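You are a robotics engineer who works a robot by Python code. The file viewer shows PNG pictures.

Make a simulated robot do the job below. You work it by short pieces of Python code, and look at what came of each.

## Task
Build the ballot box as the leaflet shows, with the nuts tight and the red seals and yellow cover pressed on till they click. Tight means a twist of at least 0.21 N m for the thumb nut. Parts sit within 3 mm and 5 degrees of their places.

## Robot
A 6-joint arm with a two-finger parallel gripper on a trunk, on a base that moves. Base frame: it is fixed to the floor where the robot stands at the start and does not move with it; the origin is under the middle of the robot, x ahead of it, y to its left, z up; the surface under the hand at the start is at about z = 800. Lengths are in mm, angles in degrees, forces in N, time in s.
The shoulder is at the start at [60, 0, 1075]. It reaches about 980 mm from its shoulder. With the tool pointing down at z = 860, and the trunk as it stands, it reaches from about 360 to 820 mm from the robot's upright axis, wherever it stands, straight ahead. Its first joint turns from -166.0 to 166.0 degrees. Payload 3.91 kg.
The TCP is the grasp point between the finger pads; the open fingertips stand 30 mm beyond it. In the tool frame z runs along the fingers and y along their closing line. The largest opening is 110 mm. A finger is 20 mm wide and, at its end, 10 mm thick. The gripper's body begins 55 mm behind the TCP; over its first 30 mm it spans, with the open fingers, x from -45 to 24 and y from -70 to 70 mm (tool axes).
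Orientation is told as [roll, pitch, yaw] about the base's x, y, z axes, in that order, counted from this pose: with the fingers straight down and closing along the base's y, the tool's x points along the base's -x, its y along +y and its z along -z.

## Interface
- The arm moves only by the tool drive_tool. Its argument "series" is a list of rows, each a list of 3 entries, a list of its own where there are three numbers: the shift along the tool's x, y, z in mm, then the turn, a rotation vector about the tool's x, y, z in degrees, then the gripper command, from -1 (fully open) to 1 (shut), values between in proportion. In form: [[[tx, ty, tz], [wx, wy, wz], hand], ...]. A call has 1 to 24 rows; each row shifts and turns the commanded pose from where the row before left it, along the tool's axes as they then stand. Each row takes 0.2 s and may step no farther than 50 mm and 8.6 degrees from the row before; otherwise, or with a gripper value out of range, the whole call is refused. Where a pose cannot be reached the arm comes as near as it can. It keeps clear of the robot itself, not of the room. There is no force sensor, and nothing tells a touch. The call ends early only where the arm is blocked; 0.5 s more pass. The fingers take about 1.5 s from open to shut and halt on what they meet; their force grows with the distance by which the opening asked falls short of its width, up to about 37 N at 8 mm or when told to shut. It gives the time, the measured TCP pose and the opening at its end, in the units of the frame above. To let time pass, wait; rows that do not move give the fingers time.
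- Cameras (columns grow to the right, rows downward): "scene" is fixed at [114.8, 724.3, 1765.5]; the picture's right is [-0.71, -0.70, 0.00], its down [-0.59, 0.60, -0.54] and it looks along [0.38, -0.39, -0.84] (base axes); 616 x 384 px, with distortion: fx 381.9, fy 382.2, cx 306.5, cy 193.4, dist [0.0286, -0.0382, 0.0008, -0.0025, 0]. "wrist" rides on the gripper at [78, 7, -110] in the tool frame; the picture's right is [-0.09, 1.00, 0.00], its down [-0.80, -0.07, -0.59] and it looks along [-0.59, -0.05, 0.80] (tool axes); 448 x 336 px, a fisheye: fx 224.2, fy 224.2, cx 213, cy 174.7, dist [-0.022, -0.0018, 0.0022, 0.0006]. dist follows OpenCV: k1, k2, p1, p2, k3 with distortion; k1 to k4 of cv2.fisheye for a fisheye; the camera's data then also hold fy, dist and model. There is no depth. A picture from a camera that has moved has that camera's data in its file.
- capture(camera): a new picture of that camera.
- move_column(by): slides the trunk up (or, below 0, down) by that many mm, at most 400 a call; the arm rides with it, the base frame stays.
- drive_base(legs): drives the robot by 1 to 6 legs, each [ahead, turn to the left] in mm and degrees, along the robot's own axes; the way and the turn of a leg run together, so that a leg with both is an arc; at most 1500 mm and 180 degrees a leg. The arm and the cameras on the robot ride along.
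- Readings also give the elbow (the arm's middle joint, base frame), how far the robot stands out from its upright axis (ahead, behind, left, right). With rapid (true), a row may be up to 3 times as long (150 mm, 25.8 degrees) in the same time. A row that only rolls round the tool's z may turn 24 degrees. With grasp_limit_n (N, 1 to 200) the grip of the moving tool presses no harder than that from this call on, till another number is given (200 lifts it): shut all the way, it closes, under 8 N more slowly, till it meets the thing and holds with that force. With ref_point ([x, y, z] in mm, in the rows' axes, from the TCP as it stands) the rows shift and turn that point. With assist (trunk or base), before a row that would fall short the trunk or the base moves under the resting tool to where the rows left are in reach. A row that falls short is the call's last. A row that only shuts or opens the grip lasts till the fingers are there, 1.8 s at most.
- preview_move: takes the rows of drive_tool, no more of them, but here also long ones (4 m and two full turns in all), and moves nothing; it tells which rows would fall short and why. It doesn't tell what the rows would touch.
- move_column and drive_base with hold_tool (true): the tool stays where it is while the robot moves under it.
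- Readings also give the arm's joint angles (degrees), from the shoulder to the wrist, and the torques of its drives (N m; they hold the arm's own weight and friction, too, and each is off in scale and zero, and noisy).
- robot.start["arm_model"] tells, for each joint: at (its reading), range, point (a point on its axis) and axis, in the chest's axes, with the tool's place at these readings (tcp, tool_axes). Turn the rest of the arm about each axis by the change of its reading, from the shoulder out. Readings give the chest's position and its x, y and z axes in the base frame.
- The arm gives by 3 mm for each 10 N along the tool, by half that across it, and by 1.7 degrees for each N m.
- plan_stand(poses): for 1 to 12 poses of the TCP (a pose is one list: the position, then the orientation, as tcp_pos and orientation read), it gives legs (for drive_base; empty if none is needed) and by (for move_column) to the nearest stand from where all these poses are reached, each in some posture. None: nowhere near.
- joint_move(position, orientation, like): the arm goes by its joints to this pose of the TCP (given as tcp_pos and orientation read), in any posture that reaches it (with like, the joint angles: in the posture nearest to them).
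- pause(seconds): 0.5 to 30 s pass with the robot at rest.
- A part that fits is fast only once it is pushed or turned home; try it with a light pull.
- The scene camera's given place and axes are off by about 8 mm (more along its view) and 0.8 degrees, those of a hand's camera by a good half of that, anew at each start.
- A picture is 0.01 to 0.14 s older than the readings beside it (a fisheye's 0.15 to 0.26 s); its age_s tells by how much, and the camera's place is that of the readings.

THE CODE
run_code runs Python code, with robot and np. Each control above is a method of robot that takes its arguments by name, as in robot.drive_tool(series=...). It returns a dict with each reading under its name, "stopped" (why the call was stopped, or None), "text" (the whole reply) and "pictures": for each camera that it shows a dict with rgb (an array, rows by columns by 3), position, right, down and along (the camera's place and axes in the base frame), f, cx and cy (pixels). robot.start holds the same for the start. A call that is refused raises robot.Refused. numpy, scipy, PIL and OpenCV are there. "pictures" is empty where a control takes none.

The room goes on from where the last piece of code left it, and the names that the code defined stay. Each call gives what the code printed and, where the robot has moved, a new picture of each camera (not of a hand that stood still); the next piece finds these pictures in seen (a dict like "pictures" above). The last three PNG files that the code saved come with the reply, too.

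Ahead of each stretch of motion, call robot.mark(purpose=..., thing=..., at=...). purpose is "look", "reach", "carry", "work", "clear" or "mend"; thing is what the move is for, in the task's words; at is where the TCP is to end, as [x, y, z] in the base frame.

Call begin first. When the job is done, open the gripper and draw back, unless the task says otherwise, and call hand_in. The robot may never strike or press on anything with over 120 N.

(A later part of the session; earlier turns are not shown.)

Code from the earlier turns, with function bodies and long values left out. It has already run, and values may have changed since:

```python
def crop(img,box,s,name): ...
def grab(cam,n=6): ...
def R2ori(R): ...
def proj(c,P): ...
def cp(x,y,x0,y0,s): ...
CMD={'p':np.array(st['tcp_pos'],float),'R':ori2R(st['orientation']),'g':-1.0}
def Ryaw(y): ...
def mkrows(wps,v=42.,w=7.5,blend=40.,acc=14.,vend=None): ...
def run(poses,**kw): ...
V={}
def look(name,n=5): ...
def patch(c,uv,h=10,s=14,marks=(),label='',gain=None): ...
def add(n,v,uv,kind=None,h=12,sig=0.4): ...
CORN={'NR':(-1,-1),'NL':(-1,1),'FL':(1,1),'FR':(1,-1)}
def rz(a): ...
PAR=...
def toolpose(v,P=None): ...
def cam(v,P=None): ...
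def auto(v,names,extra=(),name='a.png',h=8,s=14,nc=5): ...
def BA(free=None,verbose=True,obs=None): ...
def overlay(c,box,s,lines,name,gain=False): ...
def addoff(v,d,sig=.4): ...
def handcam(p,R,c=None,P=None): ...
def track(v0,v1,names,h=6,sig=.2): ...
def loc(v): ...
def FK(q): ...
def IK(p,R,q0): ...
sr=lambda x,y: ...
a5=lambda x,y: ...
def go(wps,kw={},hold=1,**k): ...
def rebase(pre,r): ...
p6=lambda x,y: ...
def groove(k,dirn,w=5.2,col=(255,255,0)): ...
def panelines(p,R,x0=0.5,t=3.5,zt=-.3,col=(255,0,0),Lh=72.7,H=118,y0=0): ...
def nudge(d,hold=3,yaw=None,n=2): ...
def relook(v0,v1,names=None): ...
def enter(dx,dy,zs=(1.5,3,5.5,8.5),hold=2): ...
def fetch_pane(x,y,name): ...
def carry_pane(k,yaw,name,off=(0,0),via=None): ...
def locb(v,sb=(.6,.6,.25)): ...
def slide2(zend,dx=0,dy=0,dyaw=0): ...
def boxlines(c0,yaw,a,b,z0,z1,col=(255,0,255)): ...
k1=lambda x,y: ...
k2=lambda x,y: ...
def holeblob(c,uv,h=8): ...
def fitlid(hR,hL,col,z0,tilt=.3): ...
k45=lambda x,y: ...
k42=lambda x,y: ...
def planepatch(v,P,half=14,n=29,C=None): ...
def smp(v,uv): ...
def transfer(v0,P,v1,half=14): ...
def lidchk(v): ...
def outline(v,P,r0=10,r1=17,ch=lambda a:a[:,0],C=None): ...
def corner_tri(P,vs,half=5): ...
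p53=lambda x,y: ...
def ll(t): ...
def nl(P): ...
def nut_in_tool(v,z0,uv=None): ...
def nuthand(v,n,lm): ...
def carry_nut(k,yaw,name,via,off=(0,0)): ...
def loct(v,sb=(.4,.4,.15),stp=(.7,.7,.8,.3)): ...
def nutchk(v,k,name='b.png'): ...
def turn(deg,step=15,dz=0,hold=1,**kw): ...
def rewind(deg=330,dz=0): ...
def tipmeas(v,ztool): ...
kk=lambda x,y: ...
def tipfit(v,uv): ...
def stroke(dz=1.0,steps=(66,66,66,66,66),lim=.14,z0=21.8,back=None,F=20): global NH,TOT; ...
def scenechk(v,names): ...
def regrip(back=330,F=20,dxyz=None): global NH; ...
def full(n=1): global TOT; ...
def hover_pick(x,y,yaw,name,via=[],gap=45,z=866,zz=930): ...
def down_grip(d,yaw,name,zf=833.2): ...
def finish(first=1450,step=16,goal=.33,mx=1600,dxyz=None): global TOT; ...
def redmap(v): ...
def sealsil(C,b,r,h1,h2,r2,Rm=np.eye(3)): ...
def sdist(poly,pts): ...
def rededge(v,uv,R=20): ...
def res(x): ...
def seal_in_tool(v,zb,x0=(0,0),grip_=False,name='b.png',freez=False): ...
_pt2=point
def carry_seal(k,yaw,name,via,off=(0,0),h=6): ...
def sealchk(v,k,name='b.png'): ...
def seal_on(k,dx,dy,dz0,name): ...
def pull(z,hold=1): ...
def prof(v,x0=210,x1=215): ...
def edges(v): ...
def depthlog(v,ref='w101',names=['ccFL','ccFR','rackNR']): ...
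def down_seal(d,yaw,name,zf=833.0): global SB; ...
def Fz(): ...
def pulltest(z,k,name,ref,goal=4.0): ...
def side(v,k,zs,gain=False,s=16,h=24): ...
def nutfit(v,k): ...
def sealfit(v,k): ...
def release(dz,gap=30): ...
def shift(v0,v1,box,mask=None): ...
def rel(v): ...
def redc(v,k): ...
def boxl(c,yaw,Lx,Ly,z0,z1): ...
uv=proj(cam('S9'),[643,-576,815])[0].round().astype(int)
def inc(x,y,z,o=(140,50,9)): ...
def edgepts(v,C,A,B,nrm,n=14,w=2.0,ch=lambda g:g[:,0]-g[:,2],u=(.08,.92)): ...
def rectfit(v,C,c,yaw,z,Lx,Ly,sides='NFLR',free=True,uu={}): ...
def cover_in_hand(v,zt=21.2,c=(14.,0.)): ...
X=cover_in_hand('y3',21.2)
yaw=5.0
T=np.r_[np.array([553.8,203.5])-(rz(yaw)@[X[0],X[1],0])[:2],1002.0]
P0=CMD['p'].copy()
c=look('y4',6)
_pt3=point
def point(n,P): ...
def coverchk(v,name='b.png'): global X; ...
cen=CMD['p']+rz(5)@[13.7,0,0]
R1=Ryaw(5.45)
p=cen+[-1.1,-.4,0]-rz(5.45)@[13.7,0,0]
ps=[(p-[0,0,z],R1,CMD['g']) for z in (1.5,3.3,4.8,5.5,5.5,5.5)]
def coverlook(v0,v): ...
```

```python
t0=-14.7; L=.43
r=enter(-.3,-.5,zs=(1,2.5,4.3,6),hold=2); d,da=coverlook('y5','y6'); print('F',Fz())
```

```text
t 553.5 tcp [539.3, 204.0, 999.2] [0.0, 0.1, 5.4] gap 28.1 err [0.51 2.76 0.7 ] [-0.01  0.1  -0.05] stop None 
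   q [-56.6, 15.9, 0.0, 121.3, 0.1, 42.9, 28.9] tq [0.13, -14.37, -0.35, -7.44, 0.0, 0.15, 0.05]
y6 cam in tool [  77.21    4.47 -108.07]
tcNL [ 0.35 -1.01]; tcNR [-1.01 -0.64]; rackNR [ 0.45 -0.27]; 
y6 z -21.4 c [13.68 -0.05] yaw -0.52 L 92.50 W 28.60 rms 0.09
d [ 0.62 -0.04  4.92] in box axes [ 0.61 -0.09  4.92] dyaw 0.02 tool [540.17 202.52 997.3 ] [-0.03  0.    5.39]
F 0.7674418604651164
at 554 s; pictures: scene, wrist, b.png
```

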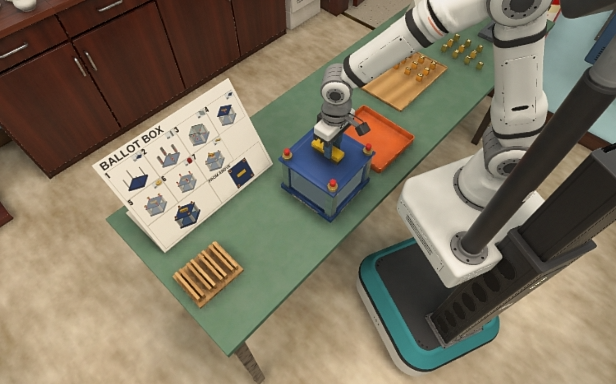

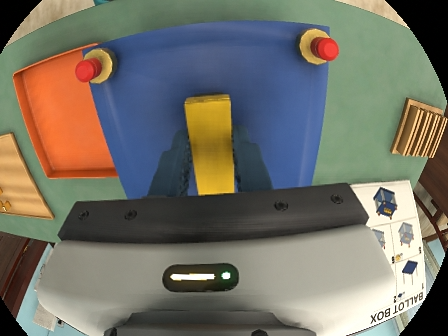

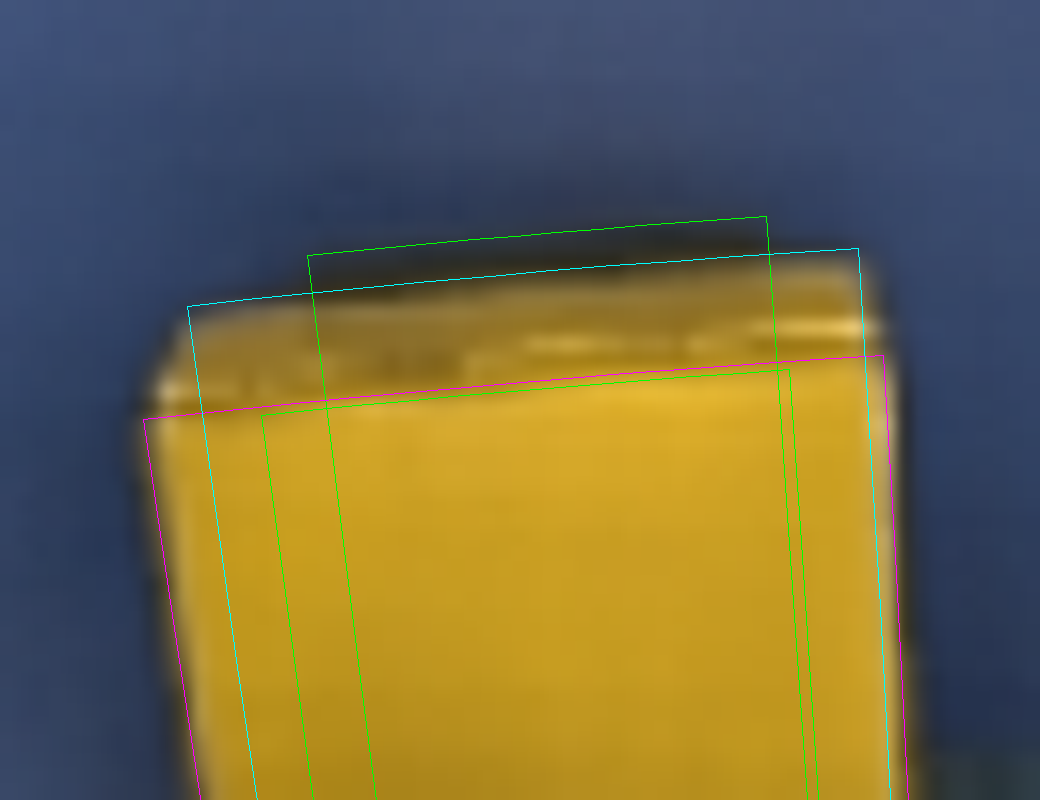

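```python
robot.mark(purpose='work',thing='yellow cover',at=[540.2,202.5,989.5])
PV='y6'
def cstep(dz,v,n=2,hold=1):
    global PV
    nudge((0,0,dz),hold=hold,n=n); c=look(v,4); c['vs']=np.array([2,2,2,.2,.2,.3]); c['nocmd']=True; track(PV,v,['tcNL','tcNR','rackNR'])
    for k in ('NL','NR'): add(k+'nut',v,proj(cam(v),nutfit(v,k)[0])[0],sig=.2)
    BA(free=['v_'+v],obs=lambda k:k[1]==v,verbose=False); d,da=coverchk(v); PV=v; print('  ==> cmd',CMD['p'][2].round(1),'depth',d[2].round(2),'F',round(Fz(),1)); return d[2]
cstep(-6.5,'y7',3)
for i in range(3):
    if Fz()>19: break
    cstep(-3.5,'y%d'%(8+i))
```

```text
t 554.6 tcp [539.2, 202.7, 993.3] [-0.1, -0.1, 5.2] gap 28.1 err [0.41 1.46 1.3 ] [-0.09 -0.11 -0.25] stop None 
   q [-56.7, 16.4, 0.0, 121.7, -0.2, 41.8, 29.3] tq [0.24, -13.12, 0.17, -7.17, -0.3, 0.08, 0.12]
y7 cam in tool [  77.96    6.12 -108.25]
tcNL [ 0.46 -0.68]; tcNR [-0.35 -1.42]; rackNR [ 0.12 -0.03]; 
y7 z -21.4 c [13.76 -0.05] yaw -0.51 L 92.50 W 28.60 rms 0.08
d [ 0.56  0.13 10.  ] in box axes [ 0.57  0.08 10.  ] dyaw 0.01 tool [539.97 202.38 992.17] [-0.13 -0.26  5.39]
  ==> cmd 992.0 depth 10.0 F 3.7
t 555.3 tcp [539.2, 202.7, 993.2] [-0.1, -0.2, 5.2] gap 28.1 err [0.41 1.46 4.7 ] [-0.08 -0.21 -0.25] stop None 
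   q [-56.7, 16.5, 0.0, 121.6, -0.2, 41.8, 29.3] tq [0.19, -10.12, -0.18, -4.79, 0.13, -0.14, -0.03]
y8 cam in tool [  77.98    6.04 -108.38]
tcNL [ 0.44 -0.53]; tcNR [-0.63 -1.04]; rackNR [0.08 0.12]; 
y8 z -21.4 c [13.78 -0.04] yaw -0.51 L 92.50 W 28.59 rms 0.08
d [ 0.73  0.04 10.34] in box axes [ 0.73 -0.02 10.34] dyaw 0.03 tool [539.75 202.45 991.81] [-0.11 -0.31  5.37]
  ==> cmd 988.5 depth 10.34 F 10.7
t 556.0 tcp [539.2, 202.7, 993.2] [-0.1, -0.2, 5.2] gap 28.1 err [0.41 1.46 8.2 ] [-0.08 -0.21 -0.25] stop None 
   q [-56.7, 16.6, 0.0, 121.6, -0.3, 41.8, 29.4] tq [-0.16, -5.79, 0.02, -1.46, -0.02, -0.81, 0.07]
y9 cam in tool [  78.07    6.15 -108.28]
tcNL [ 0.6  -0.39]; tcNR [-0.62 -1.03]; rackNR [0.12 0.11]; 
y9 z -21.4 c [13.78 -0.04] yaw -0.50 L 92.50 W 28.61 rms 0.10
d [ 0.7   0.03 10.34] in box axes [ 0.7  -0.03 10.34] dyaw -0.01 tool [539.76 202.46 991.8 ] [-0.12 -0.36  5.4 ]
  ==> cmd 985.0 depth 10.34 F 20.7
at 556 s; pictures: scene, wrist, b.png
```

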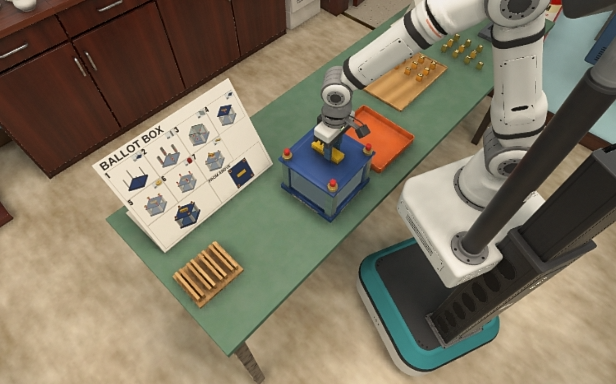

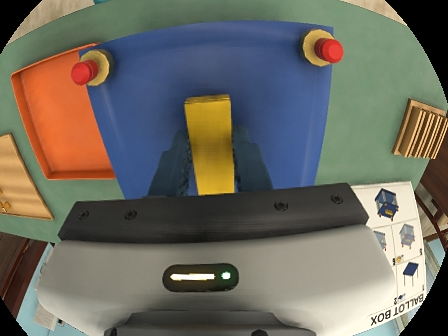

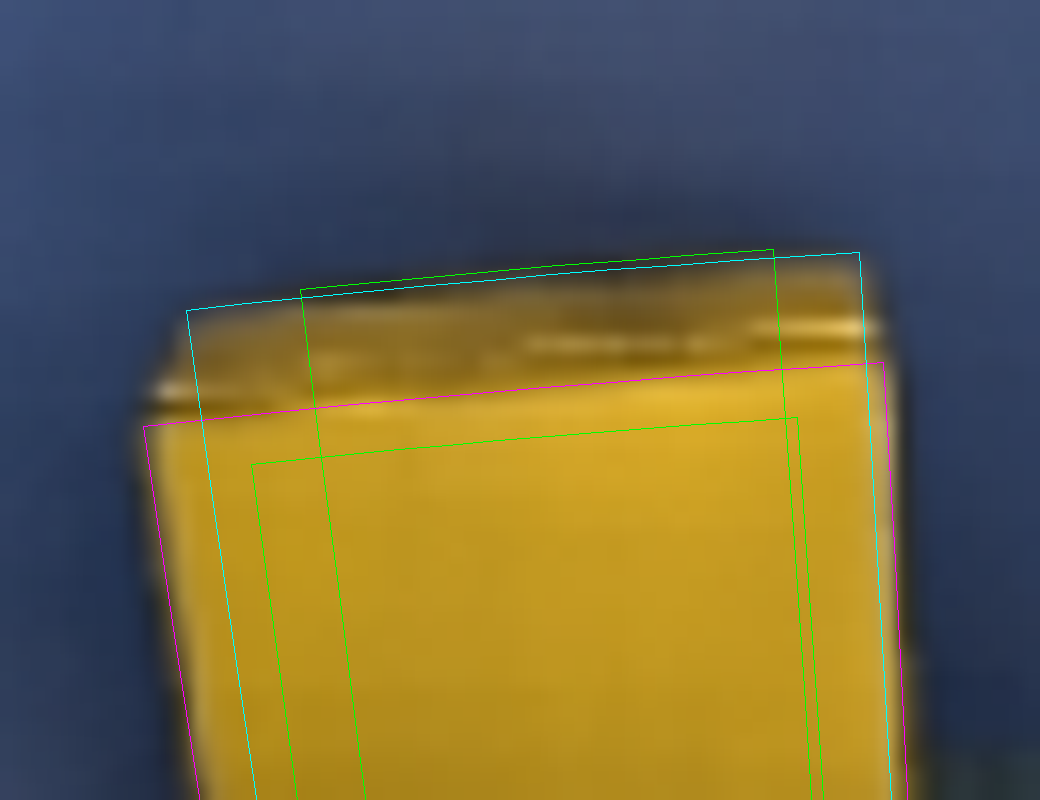

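```python
for i in range(3):
    dd=cstep(-2.3,'y%d'%(10+i))
    if dd>11.2 or Fz()>35: break
```

```text
t 556.7 tcp [539.1, 202.7, 993.2] [0.0, -0.3, 5.3] gap 28.1 err [ 0.31  1.46 10.5 ] [ 0.03 -0.3  -0.15] stop None 
   q [-56.7, 16.6, 0.0, 121.6, -0.2, 41.6, 29.4] tq [-0.01, -3.92, -0.24, -0.72, -0.07, -0.91, 0.1]
y10 cam in tool [  76.98    6.29 -108.5 ]
tcNL [0.49 0.07]; tcNR [-0.61 -0.34]; rackNR [0.18 0.26]; 
y10 z -21.4 c [13.81 -0.04] yaw -0.50 L 92.50 W 28.61 rms 0.09
d [ 0.68  0.03 10.3 ] in box axes [ 0.68 -0.03 10.3 ] dyaw 0.01 tool [539.69 202.44 991.82] [-0.08 -0.44  5.38]
  ==> cmd 982.7 depth 10.3 F 25.1
t 557.4 tcp [539.1, 202.6, 993.2] [0.2, -0.4, 5.3] gap 28.1 err [ 0.31  1.36 12.8 ] [ 0.24 -0.38 -0.15] stop None 
   q [-56.6, 16.6, 0.0, 121.7, -0.1, 41.4, 29.2] tq [1.47, -1.51, -0.24, 0.74, -0.35, 0.28, -0.1]
y11 cam in tool [  77.04    7.3  -108.82]
tcNL [1.32 0.06]; tcNR [-0.14 -0.49]; rackNR [0.86 0.34]; 
y11 z -21.4 c [13.8  -0.02] yaw -0.43 L 92.50 W 28.60 rms 0.10
d [ 0.63 -0.05 10.31] in box axes [ 0.63 -0.1  10.31] dyaw -0.05 tool [539.68 202.43 991.78] [ 0.01 -0.55  5.37]
  ==> cmd 980.4 depth 10.31 F 30.7
t 558.1 tcp [539.1, 202.6, 993.1] [0.3, -0.4, 5.3] gap 28.1 err [ 0.31  1.36 15.  ] [ 0.34 -0.37 -0.15] stop None 
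   q [-56.6, 16.6, 0.0, 121.7, 0.1, 41.4, 29.1] tq [1.38, 0.19, -0.17, 2.01, -0.33, 0.14, -0.18]
y12 cam in tool [  76.85    7.27 -108.9 ]
tcNL [1.32 0.09]; tcNR [-0.04 -0.27]; rackNR [0.72 0.39]; 
y12 z -21.4 c [13.84 -0.01] yaw -0.39 L 92.50 W 28.63 rms 0.10
d [ 0.62 -0.06 10.38] in box axes [ 0.62 -0.11 10.38] dyaw -0.06 tool [539.69 202.37 991.73] [ 0.11 -0.49  5.34]
  ==> cmd 978.1 depth 10.38 F 34.6
at 558 s; pictures: scene, wrist, b.png
```

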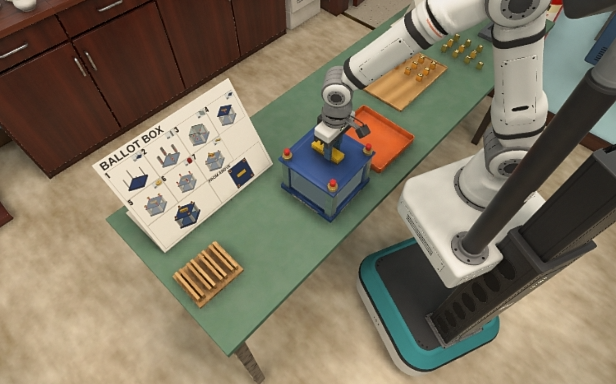

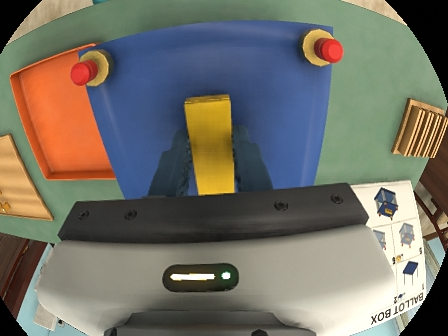

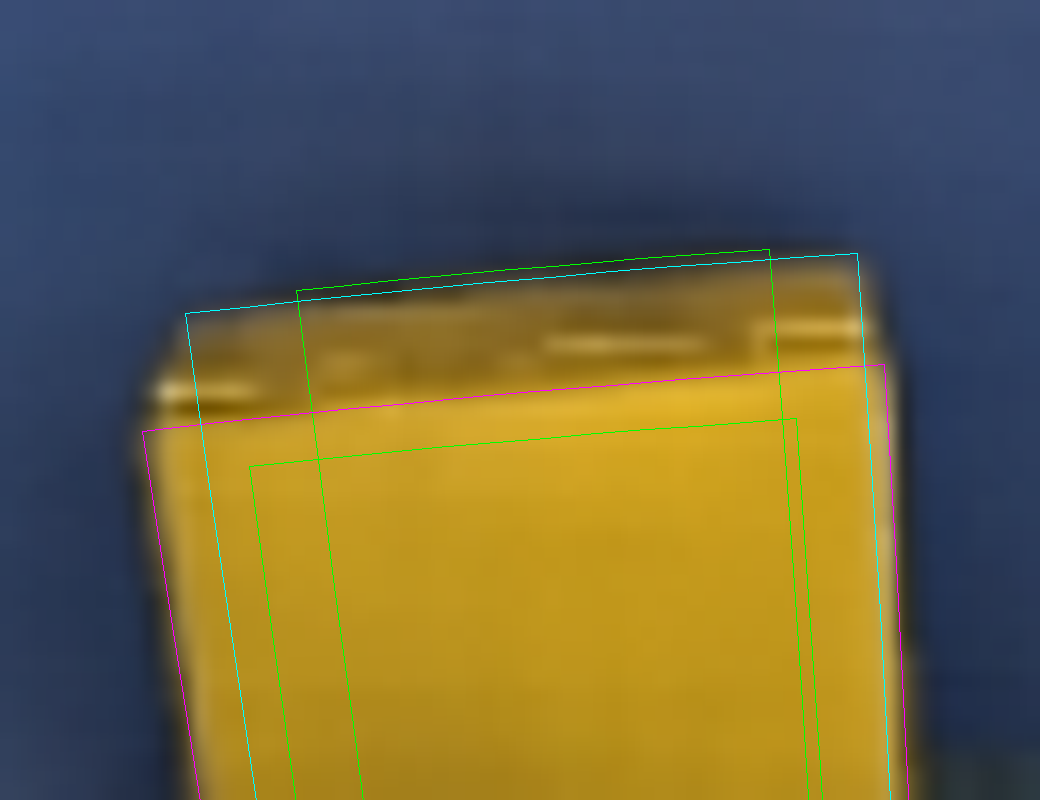

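```python
pull(992.3,1); f=Fz(); print('F',f)
cstep(min(2.2,max(.3,(3.5+f)/2.5)),'y13',n=1,hold=2)
```

```text
t 559.4 tcp [539.2, 202.6, 993.1] [0.2, -0.2, 5.3] gap 28.1 err [0.41 1.36 0.8 ] [ 0.22 -0.18 -0.15] stop None 
   q [-56.6, 16.3, 0.0, 121.8, 0.1, 41.5, 29.0] tq [1.42, -13.98, -0.22, -7.98, -0.46, 0.16, -0.06]
F 1.6744186046511602
t 560.1 tcp [538.3, 203.3, 993.3] [0.2, 0.2, 5.3] gap 28.1 err [-0.49  2.06 -1.07] [ 0.18  0.22 -0.15] stop None 
   q [-56.5, 16.2, 0.0, 121.7, 0.3, 42.1, 28.8] tq [1.23, -14.0, -0.28, -7.37, -0.32, 0.38, -0.06]
y13 cam in tool [  76.88    5.07 -110.72]
tcNL [ 1.78 -0.99]; tcNR [-1.12 -1.02]; rackNR [ 0.84 -0.56]; 
y13 z -21.4 c [13.89 -0.  ] yaw -0.34 L 92.50 W 28.65 rms 0.10
d [ 0.69  0.4  10.  ] in box axes [ 0.72  0.34 10.  ] dyaw -0.1 tool [539.77 201.93 992.18] [ 0.11 -0.2   5.33]
  ==> cmd 994.4 depth 10.0 F 1.6
at 560 s; pictures: scene, wrist, b.png
```

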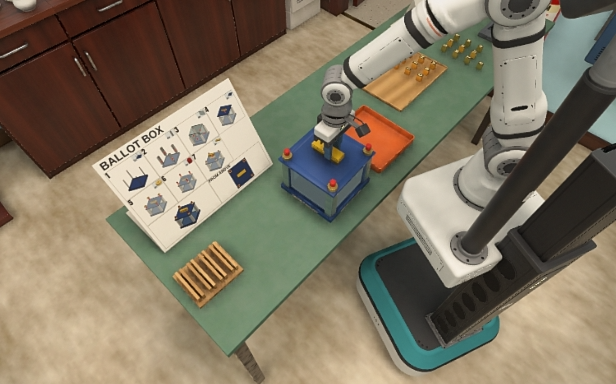

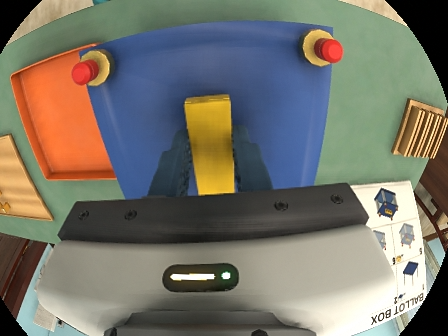

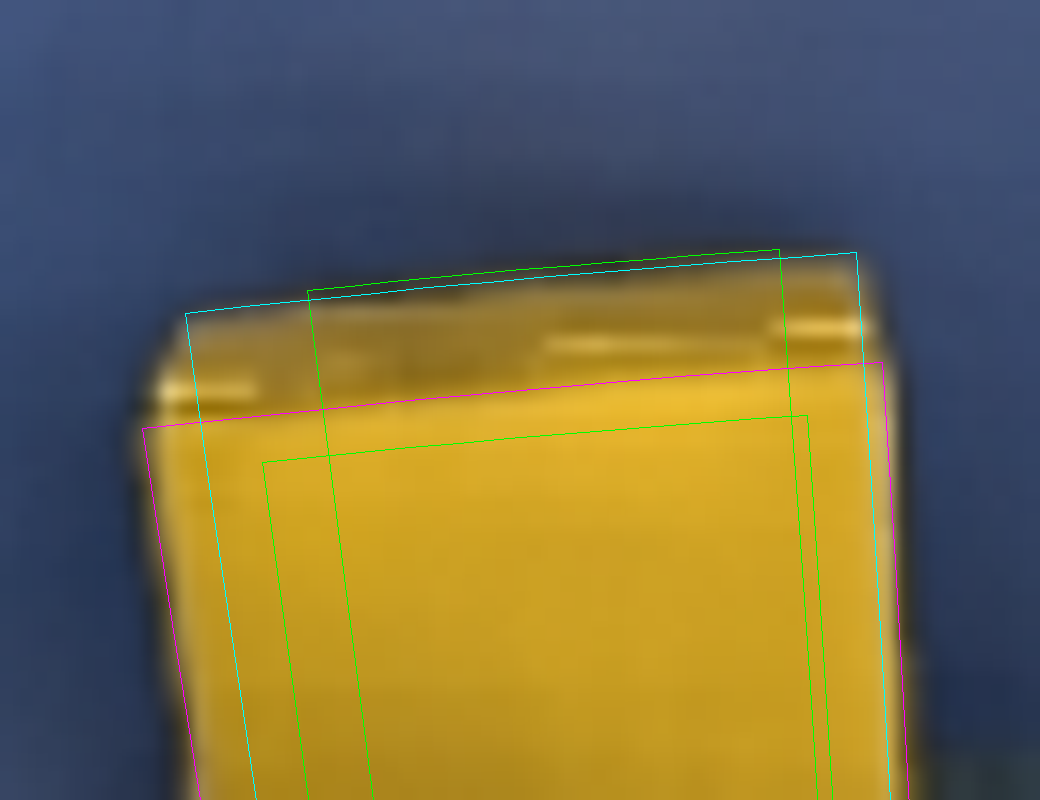

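```python
cstep(1.5,'y14',n=1,hold=3)
```

```text
t 561.0 tcp [538.6, 201.7, 997.3] [0.1, 0.1, 5.4] gap 28.1 err [-0.19  0.46  1.43] [ 0.09  0.11 -0.05] stop None 
   q [-56.6, 16.1, 0.0, 121.5, 0.2, 42.5, 28.9] tq [0.18, -14.14, -0.11, -7.23, -0.11, 0.09, 0.06]
y14 cam in tool [  76.67    7.22 -108.65]
tcNL [ 0.61 -1.09]; tcNR [-1.14 -0.59]; rackNR [ 0.57 -0.12]; 
y14 z -21.4 c [13.83 -0.01] yaw -0.38 L 92.50 W 28.62 rms 0.09
d [0.75 0.36 6.81] in box axes [0.78 0.3  6.81] dyaw -0.08 tool [539.9  202.07 995.42] [-0.02  0.03  5.35]
  ==> cmd 995.9 depth 6.81 F 1.3
at 561 s; pictures: scene, wrist, b.png
```

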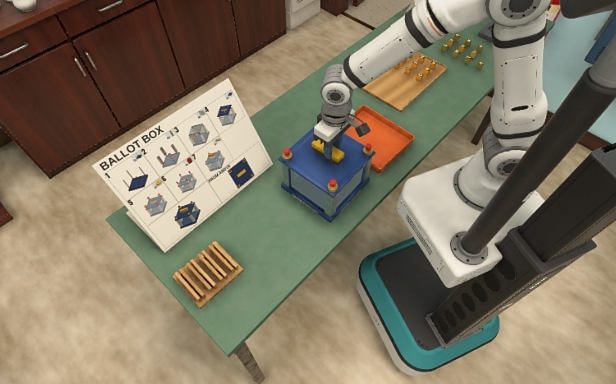

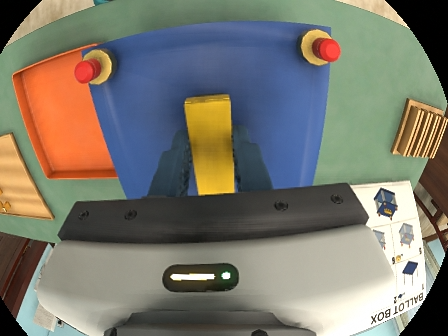

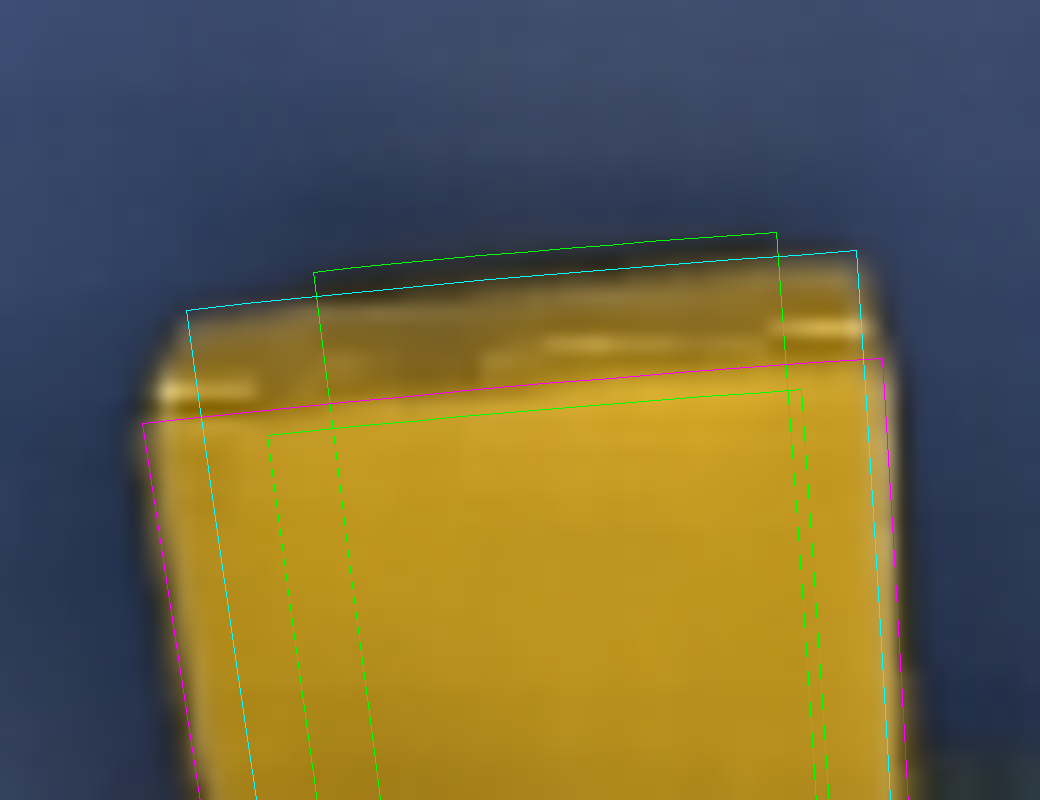

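```python
def endprof(v):
    C=handcam(np.zeros(3),Ryaw(0),V[v]); X_=cover_in_hand(v,21.4); hs=np.arange(-4,22,.25); ys=np.linspace(-12,12,49); R=rz(X_[2])
    G=np.array([smp(v,proj(C,np.array([X_[0],X_[1],-37.0])+np.c_[0*ys-46.25,ys,0*ys+h]@R.T)).mean(0) for h in hs]); return hs,G
import matplotlib; matplotlib.use('Agg'); import matplotlib.pyplot as plt
fig,ax=plt.subplots(figsize=(11,6))
for v in ('y2','y3','y5','y6','y9','y14'):
    hs,G=endprof(v); ax.plot(hs,G[:,0],label=v)
ax.legend(); ax.grid(); ax.set_xticks(range(-4,22)); fig.savefig('a.png')
V['S10']=grab('scene',16); uv=proj(cam('S10'),[554,203.5,960])[0]; patch(V['S10'],uv,24,18,[]).save('c.png')
crop(V['n3d']['rgb'],(372,190,406,214),24,'b.png')
```

```text
Traceback (most recent call last):
  File "code222", line 4, in <module>
    import matplotlib; matplotlib.use('Agg'); import matplotlib.pyplot as plt
    ^^^^^^^^^^^^^^^^^
ModuleNotFoundError: No module named 'matplotlib'
at 561 s; pictures: none, as the robot has not moved
```

```python
for v in ('y2','y3','y5','y6','y9','y14'):
    hs,G=endprof(v); print(v,' '.join('%d:%d'%(h,g) for h,g in zip(hs[::4],G[::4,0])))
V['S10']=grab('scene',16); uv=proj(cam('S10'),[554,203.5,960])[0]; patch(V['S10'],uv,24,18,[]).save('c.png')
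crop(V['n3d']['rgb'],(372,190,406,214),24,'b.png'); crop(V['y2']['rgb'],(180,88,238,112),22,'a.png')
```

```text
y2 z -21.4 c [13.22  0.29] yaw -0.50 L 92.50 W 28.44 rms 0.10
y2 -4:55 -3:55 -2:56 -1:58 0:62 1:69 2:76 3:83 4:89 5:93 6:95 7:95 8:97 9:103 10:114 11:123 12:122 13:116 14:116 15:129 16:149 17:165 18:174 19:178 20:179 21:179
y3 z -21.4 c [13.74  0.05] yaw -0.50 L 92.50 W 28.59 rms 0.12
y3 -4:53 -3:53 -2:54 -1:57 0:62 1:69 2:76 3:83 4:88 5:91 6:92 7:93 8:96 9:104 10:116 11:122 12:117 13:111 14:116 15:132 16:150 17:165 18:173 19:177 20:179 21:179
y5 z -21.4 c [13.64 -0.05] yaw -0.52 L 92.50 W 28.58 rms 0.10
y5 -4:46 -3:46 -2:47 -1:51 0:61 1:79 2:101 3:123 4:140 5:149 6:151 7:151 8:152 9:156 10:163 11:168 12:168 13:164 14:165 15:175 16:190 17:205 18:212 19:214 20:213 21:212
y6 z -21.4 c [13.68 -0.05] yaw -0.52 L 92.50 W 28.60 rms 0.09
y6 -4:44 -3:44 -2:45 -1:50 0:61 1:78 2:99 3:120 4:134 5:141 6:142 7:141 8:142 9:148 10:156 11:163 12:163 13:159 14:160 15:170 16:186 17:201 18:211 19:213 20:212 21:211
y9 z -21.4 c [13.78 -0.04] yaw -0.50 L 92.50 W 28.61 rms 0.10
y9 -4:45 -3:44 -2:45 -1:48 0:58 1:73 2:92 3:109 4:120 5:125 6:126 7:125 8:127 9:134 10:144 11:150 12:148 13:143 14:145 15:159 16:179 17:197 18:206 19:208 20:207 21:206
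y14 z -21.4 c [13.83 -0.01] yaw -0.38 L 92.50 W 28.62 rms 0.09
y14 -4:43 -3:41 -2:42 -1:49 0:62 1:81 2:101 3:119 4:130 5:133 6:133 7:132 8:133 9:138 10:147 11:154 12:154 13:151 14:151 15:161 16:177 17:193 18:201 19:202 20:201 21:199
at 561 s; pictures: c.png, b.png, a.png
```

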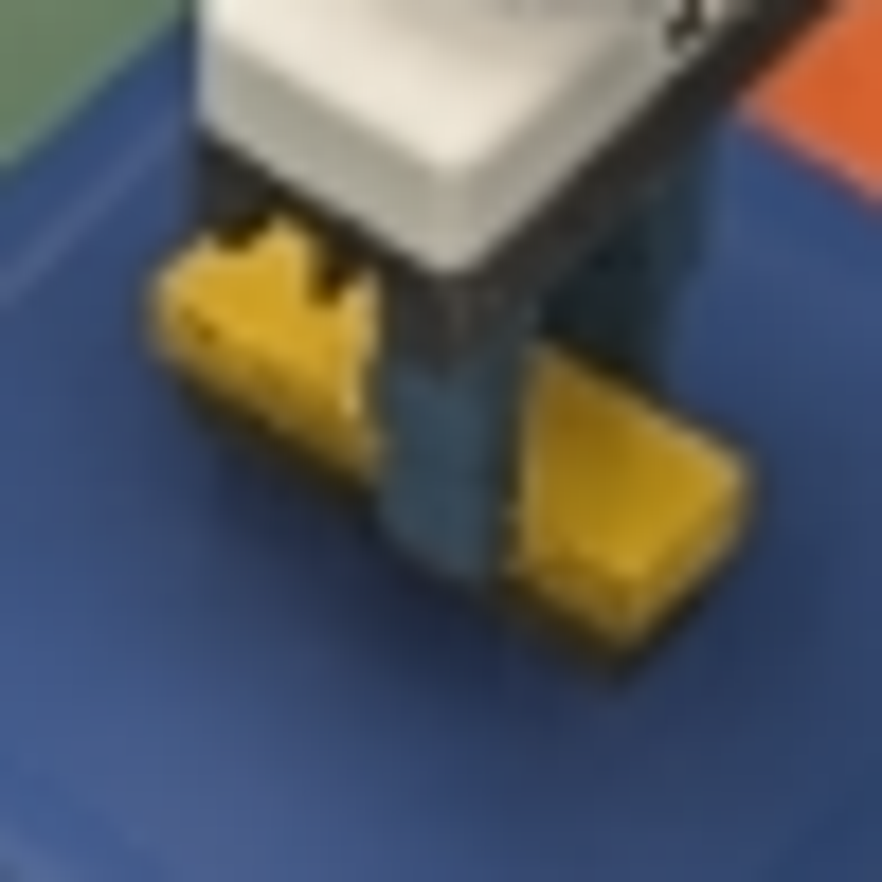

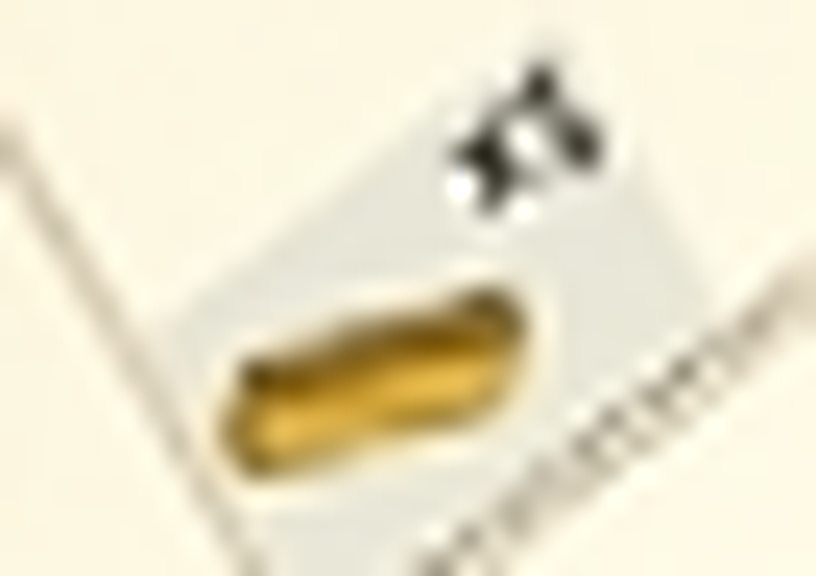

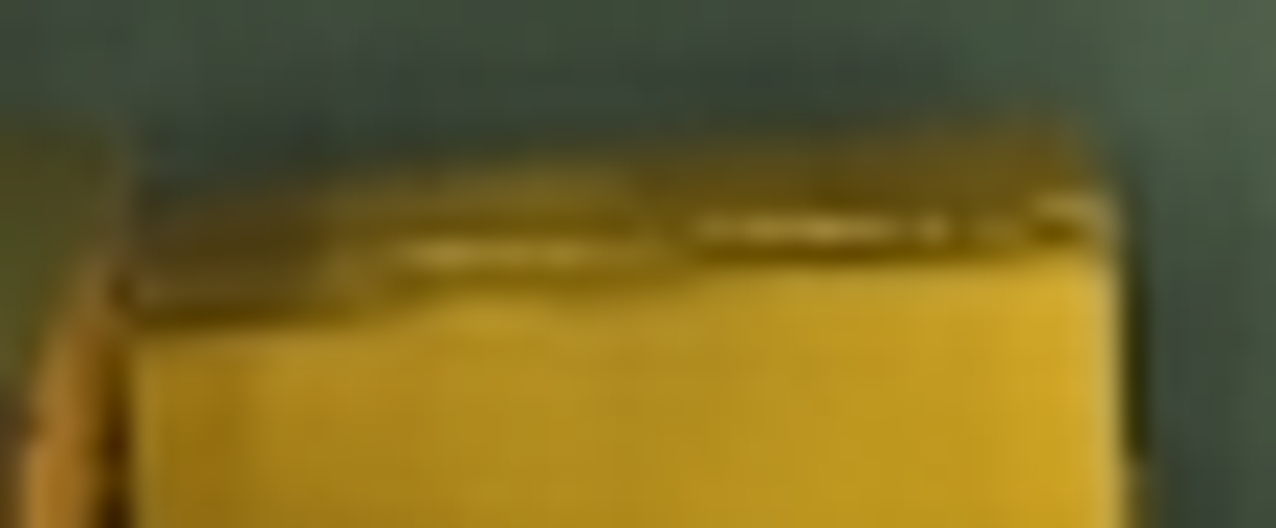

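```python
robot.mark(purpose='mend',thing='yellow cover',at=[540,202.3,992])
t0=-14.3
p=CMD['p']+[.1,0,0]; ps=[(np.array([p[0],p[1],z]),CMD['R'],CMD['g']) for z in (999,1005,1012,1017,1017,1013,1009,1006,1005,1005,1005)]
run(ps); d,da=coverlook('y14','y15'); PV='y15'
```

```text
t 563.3 tcp [540.0, 201.5, 1004.8] [0.0, 0.1, 5.4] gap 28.1 err [ 1.11  0.26 -0.2 ] [-0.01  0.1  -0.05] stop None 
   q [-56.4, 15.2, 0.0, 121.0, 0.1, 43.9, 28.8] tq [0.14, -14.42, -0.03, -7.81, 0.0, 0.05, 0.0]
y15 cam in tool [  78.73    6.42 -108.86]
tcNL [ 0.26 -1.03]; tcNR [-0.48 -0.7 ]; rackNR [ 0.26 -0.59]; 
y15 z -21.4 c [13.82 -0.  ] yaw -0.40 L 92.50 W 28.59 rms 0.09
d [ 0.37  1.23 -1.84] in box axes [ 0.48  1.2  -1.84] dyaw -0.07 tool [ 540.28  201.18 1004.06] [-0.01  0.01  5.36]
at 563 s; pictures: scene, wrist, b.png
```

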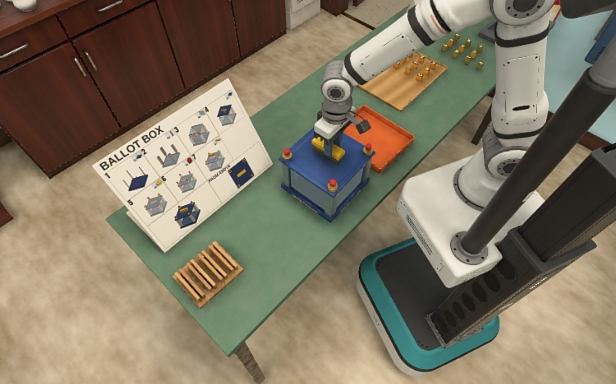

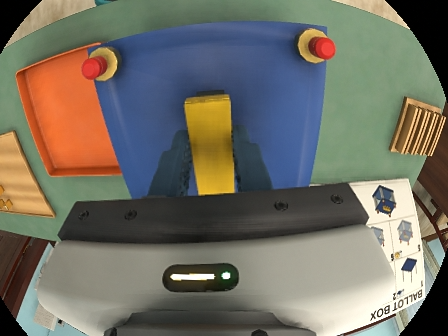

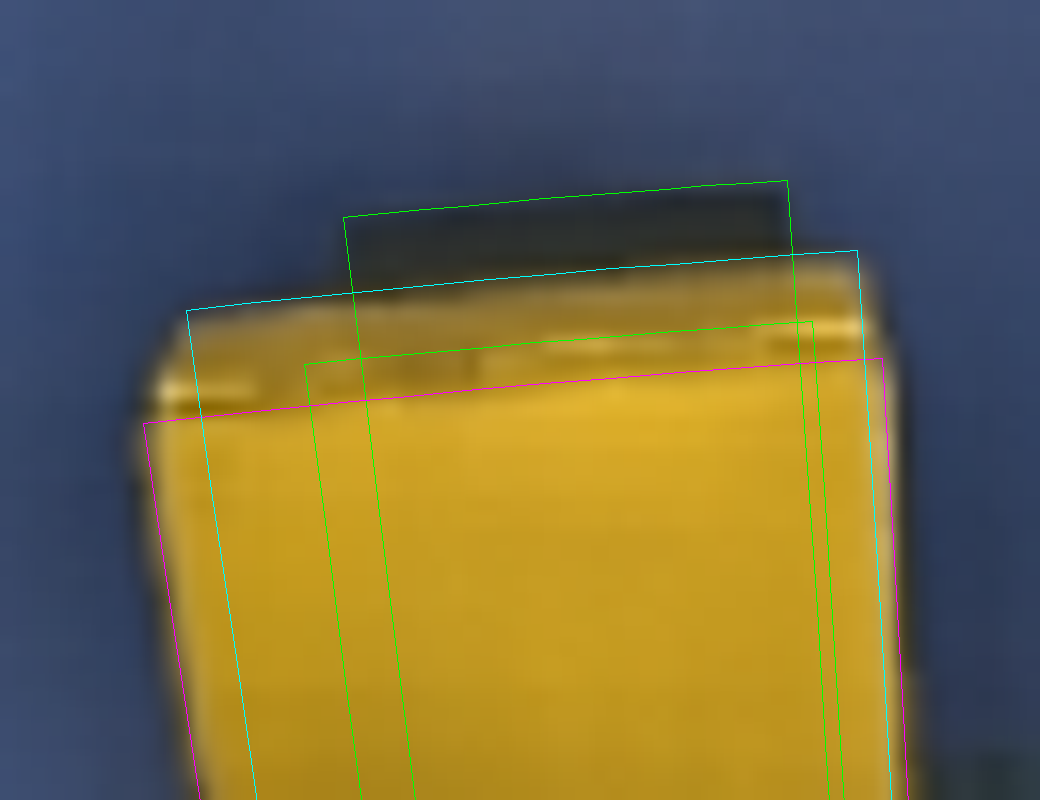

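```python
r=enter(-.1,1.0,zs=(.6,1.6,3.5,6,8,9.2),hold=2); d,da=coverlook('y15','y16'); PV='y16'; print('F',Fz())
if d[2]>4:
    for i in range(6):
        dd=cstep(-1.4,'z%d'%i,n=1,hold=2)
        if Fz()>13: break
```

```text
t 565.0 tcp [539.8, 204.2, 1001.9] [0.0, -0.4, 5.4] gap 28.1 err [1.01 1.96 6.1 ] [ 0.04 -0.4  -0.05] stop None 
   q [-56.9, 15.7, 0.0, 121.0, -0.3, 43.1, 29.5] tq [-0.11, -7.0, 0.08, -1.85, -0.04, 0.22, 0.02]
y16 cam in tool [  78.96    6.63 -109.85]
tcNL [-1.02 -1.42]; tcNR [ 0.41 -1.68]; rackNR [-0.15 -1.07]; 
y16 z -21.4 c [13.84 -0.  ] yaw -0.38 L 92.50 W 28.60 rms 0.09
d [ 0.35 -1.14  0.86] in box axes [ 0.25 -1.16  0.86] dyaw -0.09 tool [ 540.04  203.6  1001.28] [-0.12 -0.36  5.36]
F 16.976744186046513
at 565 s; pictures: scene, wrist, b.png
```

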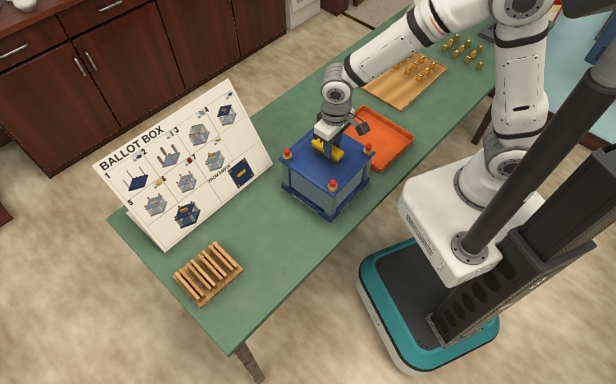

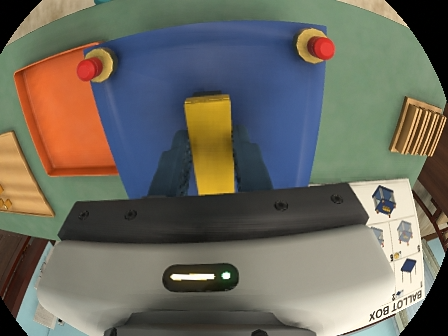

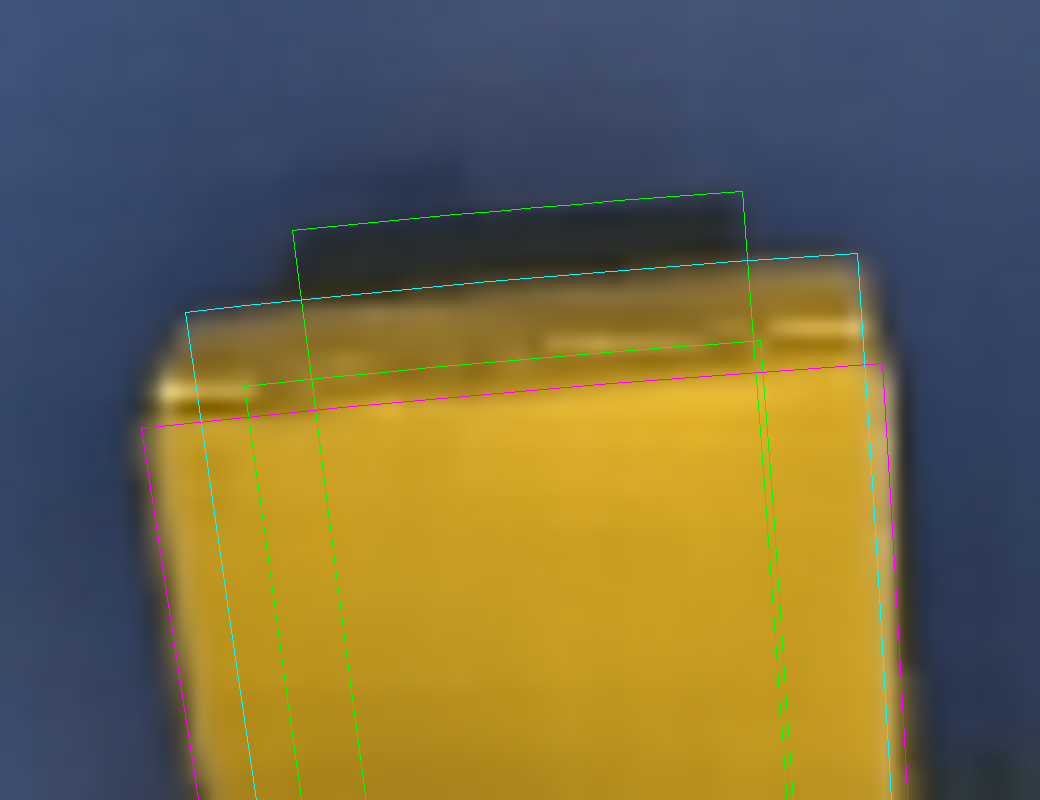

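```python
p=CMD['p'].copy()
ps=[(p+d_,CMD['R'],CMD['g']) for d_ in ([0,0,2.5],[0,-.3,4.5],[-.1,-.8,5],[-.2,-1.2,4.6],[-.2,-1.2,3.8],[-.2,-1.2,3.2],[-.2,-1.2,3.2],[-.2,-1.2,3.2])]
run(ps); d,da=coverlook('y16','y17'); PV='y17'; print('F',Fz())
```

```text
t 566.7 tcp [537.9, 203.5, 999.4] [0.1, 0.1, 5.2] gap 28.1 err [-0.69  2.46  0.4 ] [ 0.09  0.11 -0.25] stop None 
   q [-56.6, 15.8, 0.0, 121.4, 0.1, 42.9, 29.0] tq [0.07, -13.86, -0.06, -7.49, 0.0, 0.14, 0.03]
y17 cam in tool [  76.59    6.94 -108.75]
tcNL [ 1.37 -1.41]; tcNR [-0.28 -0.93]; rackNR [ 0.71 -0.12]; 
y17 z -21.4 c [13.81  0.  ] yaw -0.37 L 92.50 W 28.61 rms 0.10
d [1.08 0.28 4.47] in box axes [1.1  0.19 4.47] dyaw -0.08 tool [539.63 202.14 997.76] [-0.03  0.06  5.34]
F 1.0232558139534913
at 567 s; pictures: scene, wrist, b.png
```

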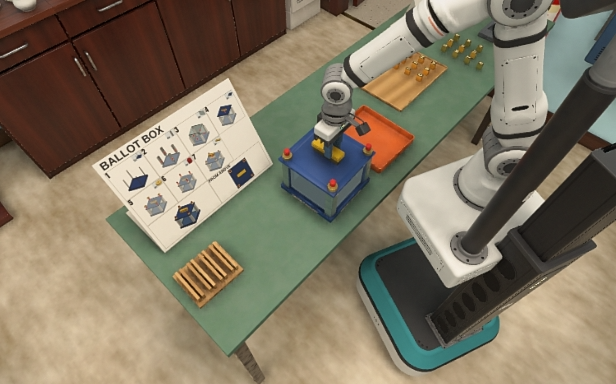

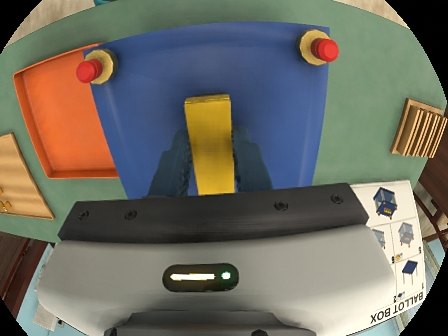

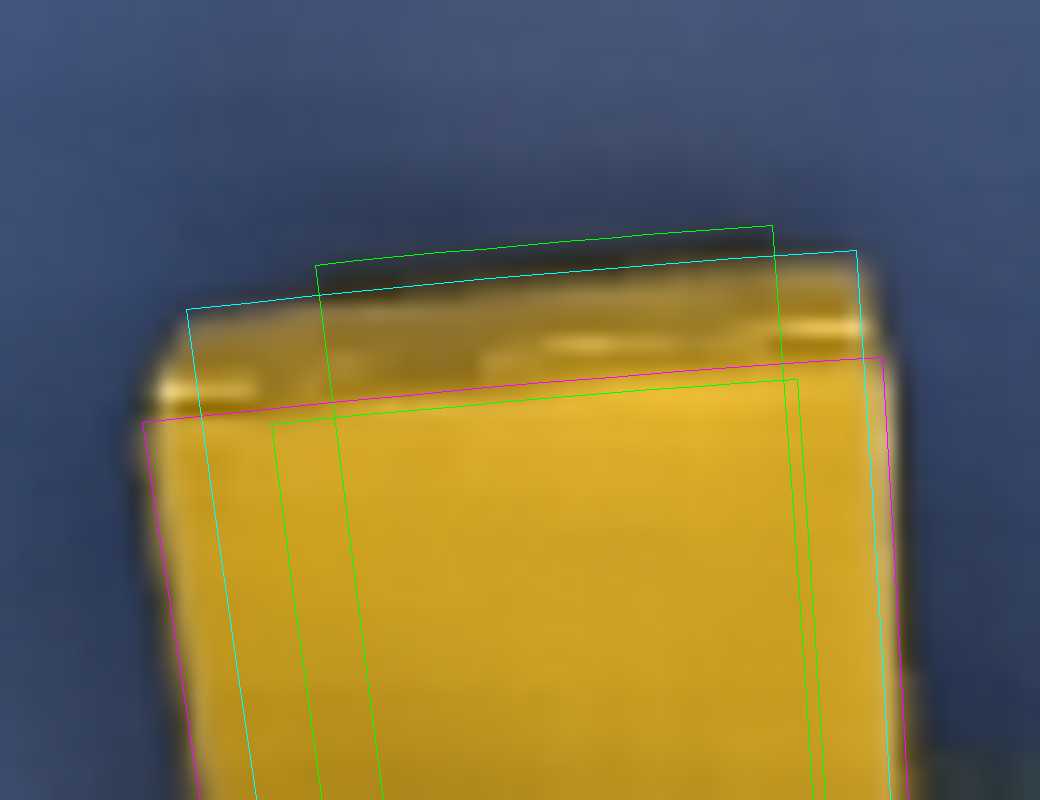

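```python
import io,contextlib
def qstep(dz,v,dx=0,dy=0,hold=2):
    global PV
    f=io.StringIO()
    with contextlib.redirect_stdout(f):
        r=nudge((dx,dy,dz),hold=hold,n=1 if abs(dz)<2.6 else 2); c=look(v,4); c['vs']=np.array([2,2,2,.2,.2,.3]); c['nocmd']=True; track(PV,v,['tcNL','tcNR','rackNR'])
        for k in ('NL','NR'): add(k+'nut',v,proj(cam(v),nutfit(v,k)[0])[0],sig=.2)
        BA(free=['v_'+v],obs=lambda k:k[1]==v,verbose=False); d,da=coverchk(v); PV=v
    print('t',r['t'],'cmd',CMD['p'][2].round(1),'read',r['tcp_pos'][2],'d',d,'pitch',R2ori(toolpose(v)[1])[1].round(2),'F',round(Fz(),1),r['joint torques'],'X',X[0].round(2),X[4].round(2)); return d[2]
qstep(-3.2,'z0',dx=.3,dy=.3)
for i in range(1,7):
    dd=qstep(-1.3,'z%d'%i)
    if Fz()>12: break
```

```text
t 567.6 cmd 995.8 read 995.7 d [1.1 0.3 7.3] pitch 0.07 F -0.8 [-0.12, -14.64, 0.01, -7.27, -0.01, 0.12, 0.0] X 13.81 28.64
t 568.3 cmd 994.5 read 995.4 d [0.24 0.31 8.53] pitch 0.14 F -1.2 [0.33, -14.8, -0.2, -7.95, -0.25, -0.3, 0.04] X 13.83 28.63
t 569.0 cmd 993.2 read 993.5 d [0.22 0.22 9.44] pitch 0.04 F 1.5 [-0.18, -13.67, 0.11, -7.55, -0.09, 0.16, 0.02] X 13.85 28.64
t 569.9 cmd 991.9 read 992.1 d [0.36 0.11 9.92] pitch -0.23 F 0.7 [0.4, -14.01, -0.03, -8.2, 0.05, 0.2, -0.06] X 13.82 28.63
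t 570.5 cmd 990.6 read 992.1 d [ 0.6  -0.01 10.4 ] pitch -0.31 F 4.2 [0.23, -12.49, -0.15, -6.39, -0.05, 0.01, 0.05] X 13.83 28.63
t 571.2 cmd 989.3 read 992.1 d [ 0.6   0.05 10.51] pitch -0.23 F 7.7 [1.29, -10.99, 0.06, -5.77, -0.38, -0.26, 0.02] X 13.84 28.64
t 571.9 cmd 988.0 read 992.1 d [ 0.57  0.04 10.49] pitch -0.26 F 10.1 [0.98, -9.96, -0.03, -5.34, -0.42, -0.17, 0.01] X 13.84 28.63
at 572 s; pictures: scene, wrist, b.png
```

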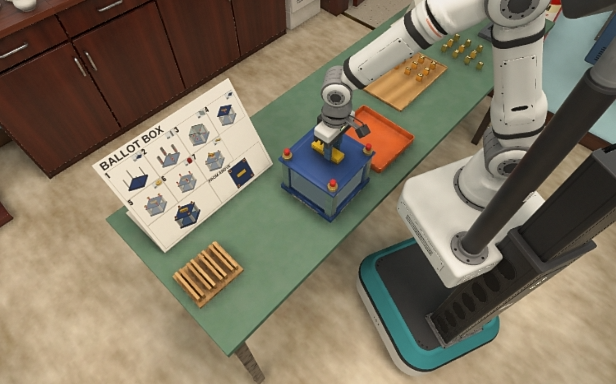

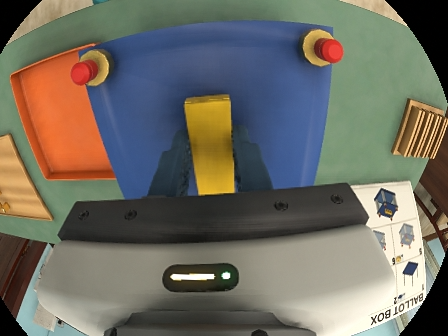

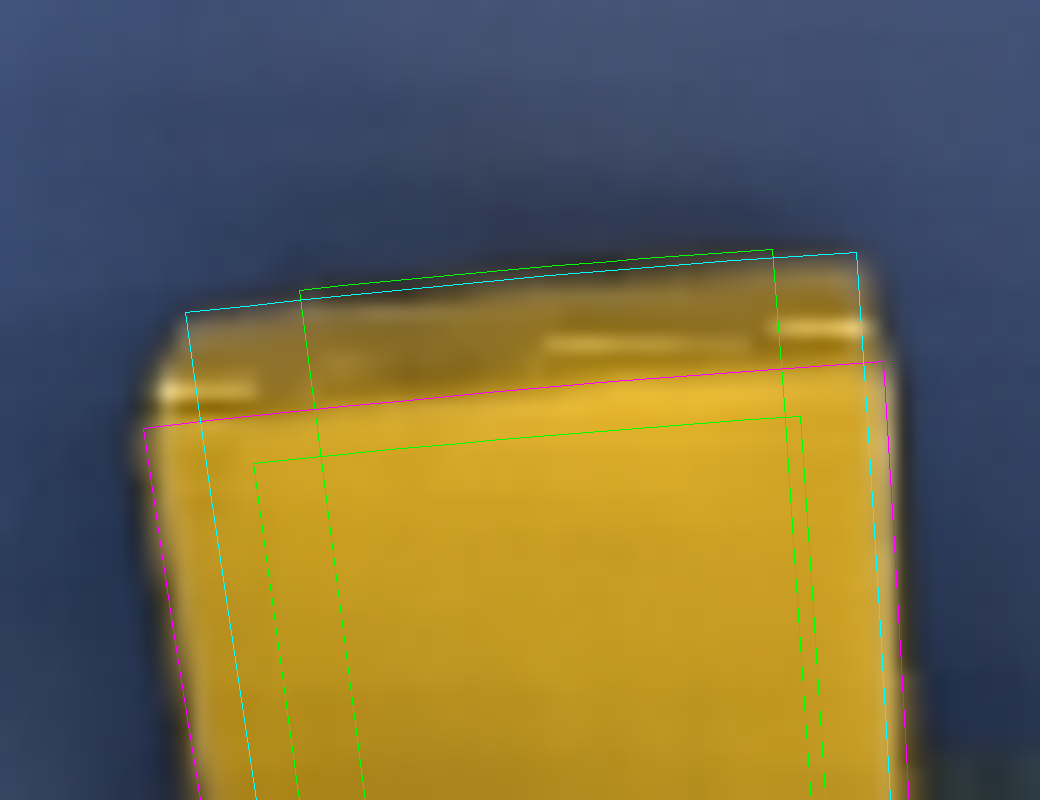

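```python
for i,dz in enumerate((-9,-3,-3,-3)):
    dd=qstep(dz,'zz%d'%i,hold=1)
    if dd>11.2 or Fz()>54: break
```

```text
t 572.6 cmd 979.0 read 992.0 d [ 0.51  0.02 10.52] pitch -0.35 F 28.5 [1.11, -2.06, -0.01, 0.35, -0.56, -1.13, 0.13] X 13.88 28.64
t 573.3 cmd 976.0 read 992.0 d [ 0.58  0.05 10.6 ] pitch -0.34 F 36.9 [0.72, 1.56, -0.01, 1.24, -0.48, -1.75, 0.08] X 13.84 28.67
t 574.0 cmd 973.0 read 991.9 d [ 0.57  0.03 10.59] pitch -0.36 F 44.3 [0.92, 4.74, -0.22, 4.65, -0.26, -1.1, -0.02] X 13.88 28.68
t 574.7 cmd 970.0 read 991.4 d [ 0.29 -0.03 10.86] pitch -0.62 F 48.9 [0.87, 6.74, -0.25, 5.17, -0.41, -1.11, -0.01] X 14.03 28.77
at 575 s; pictures: scene, wrist, b.png
```

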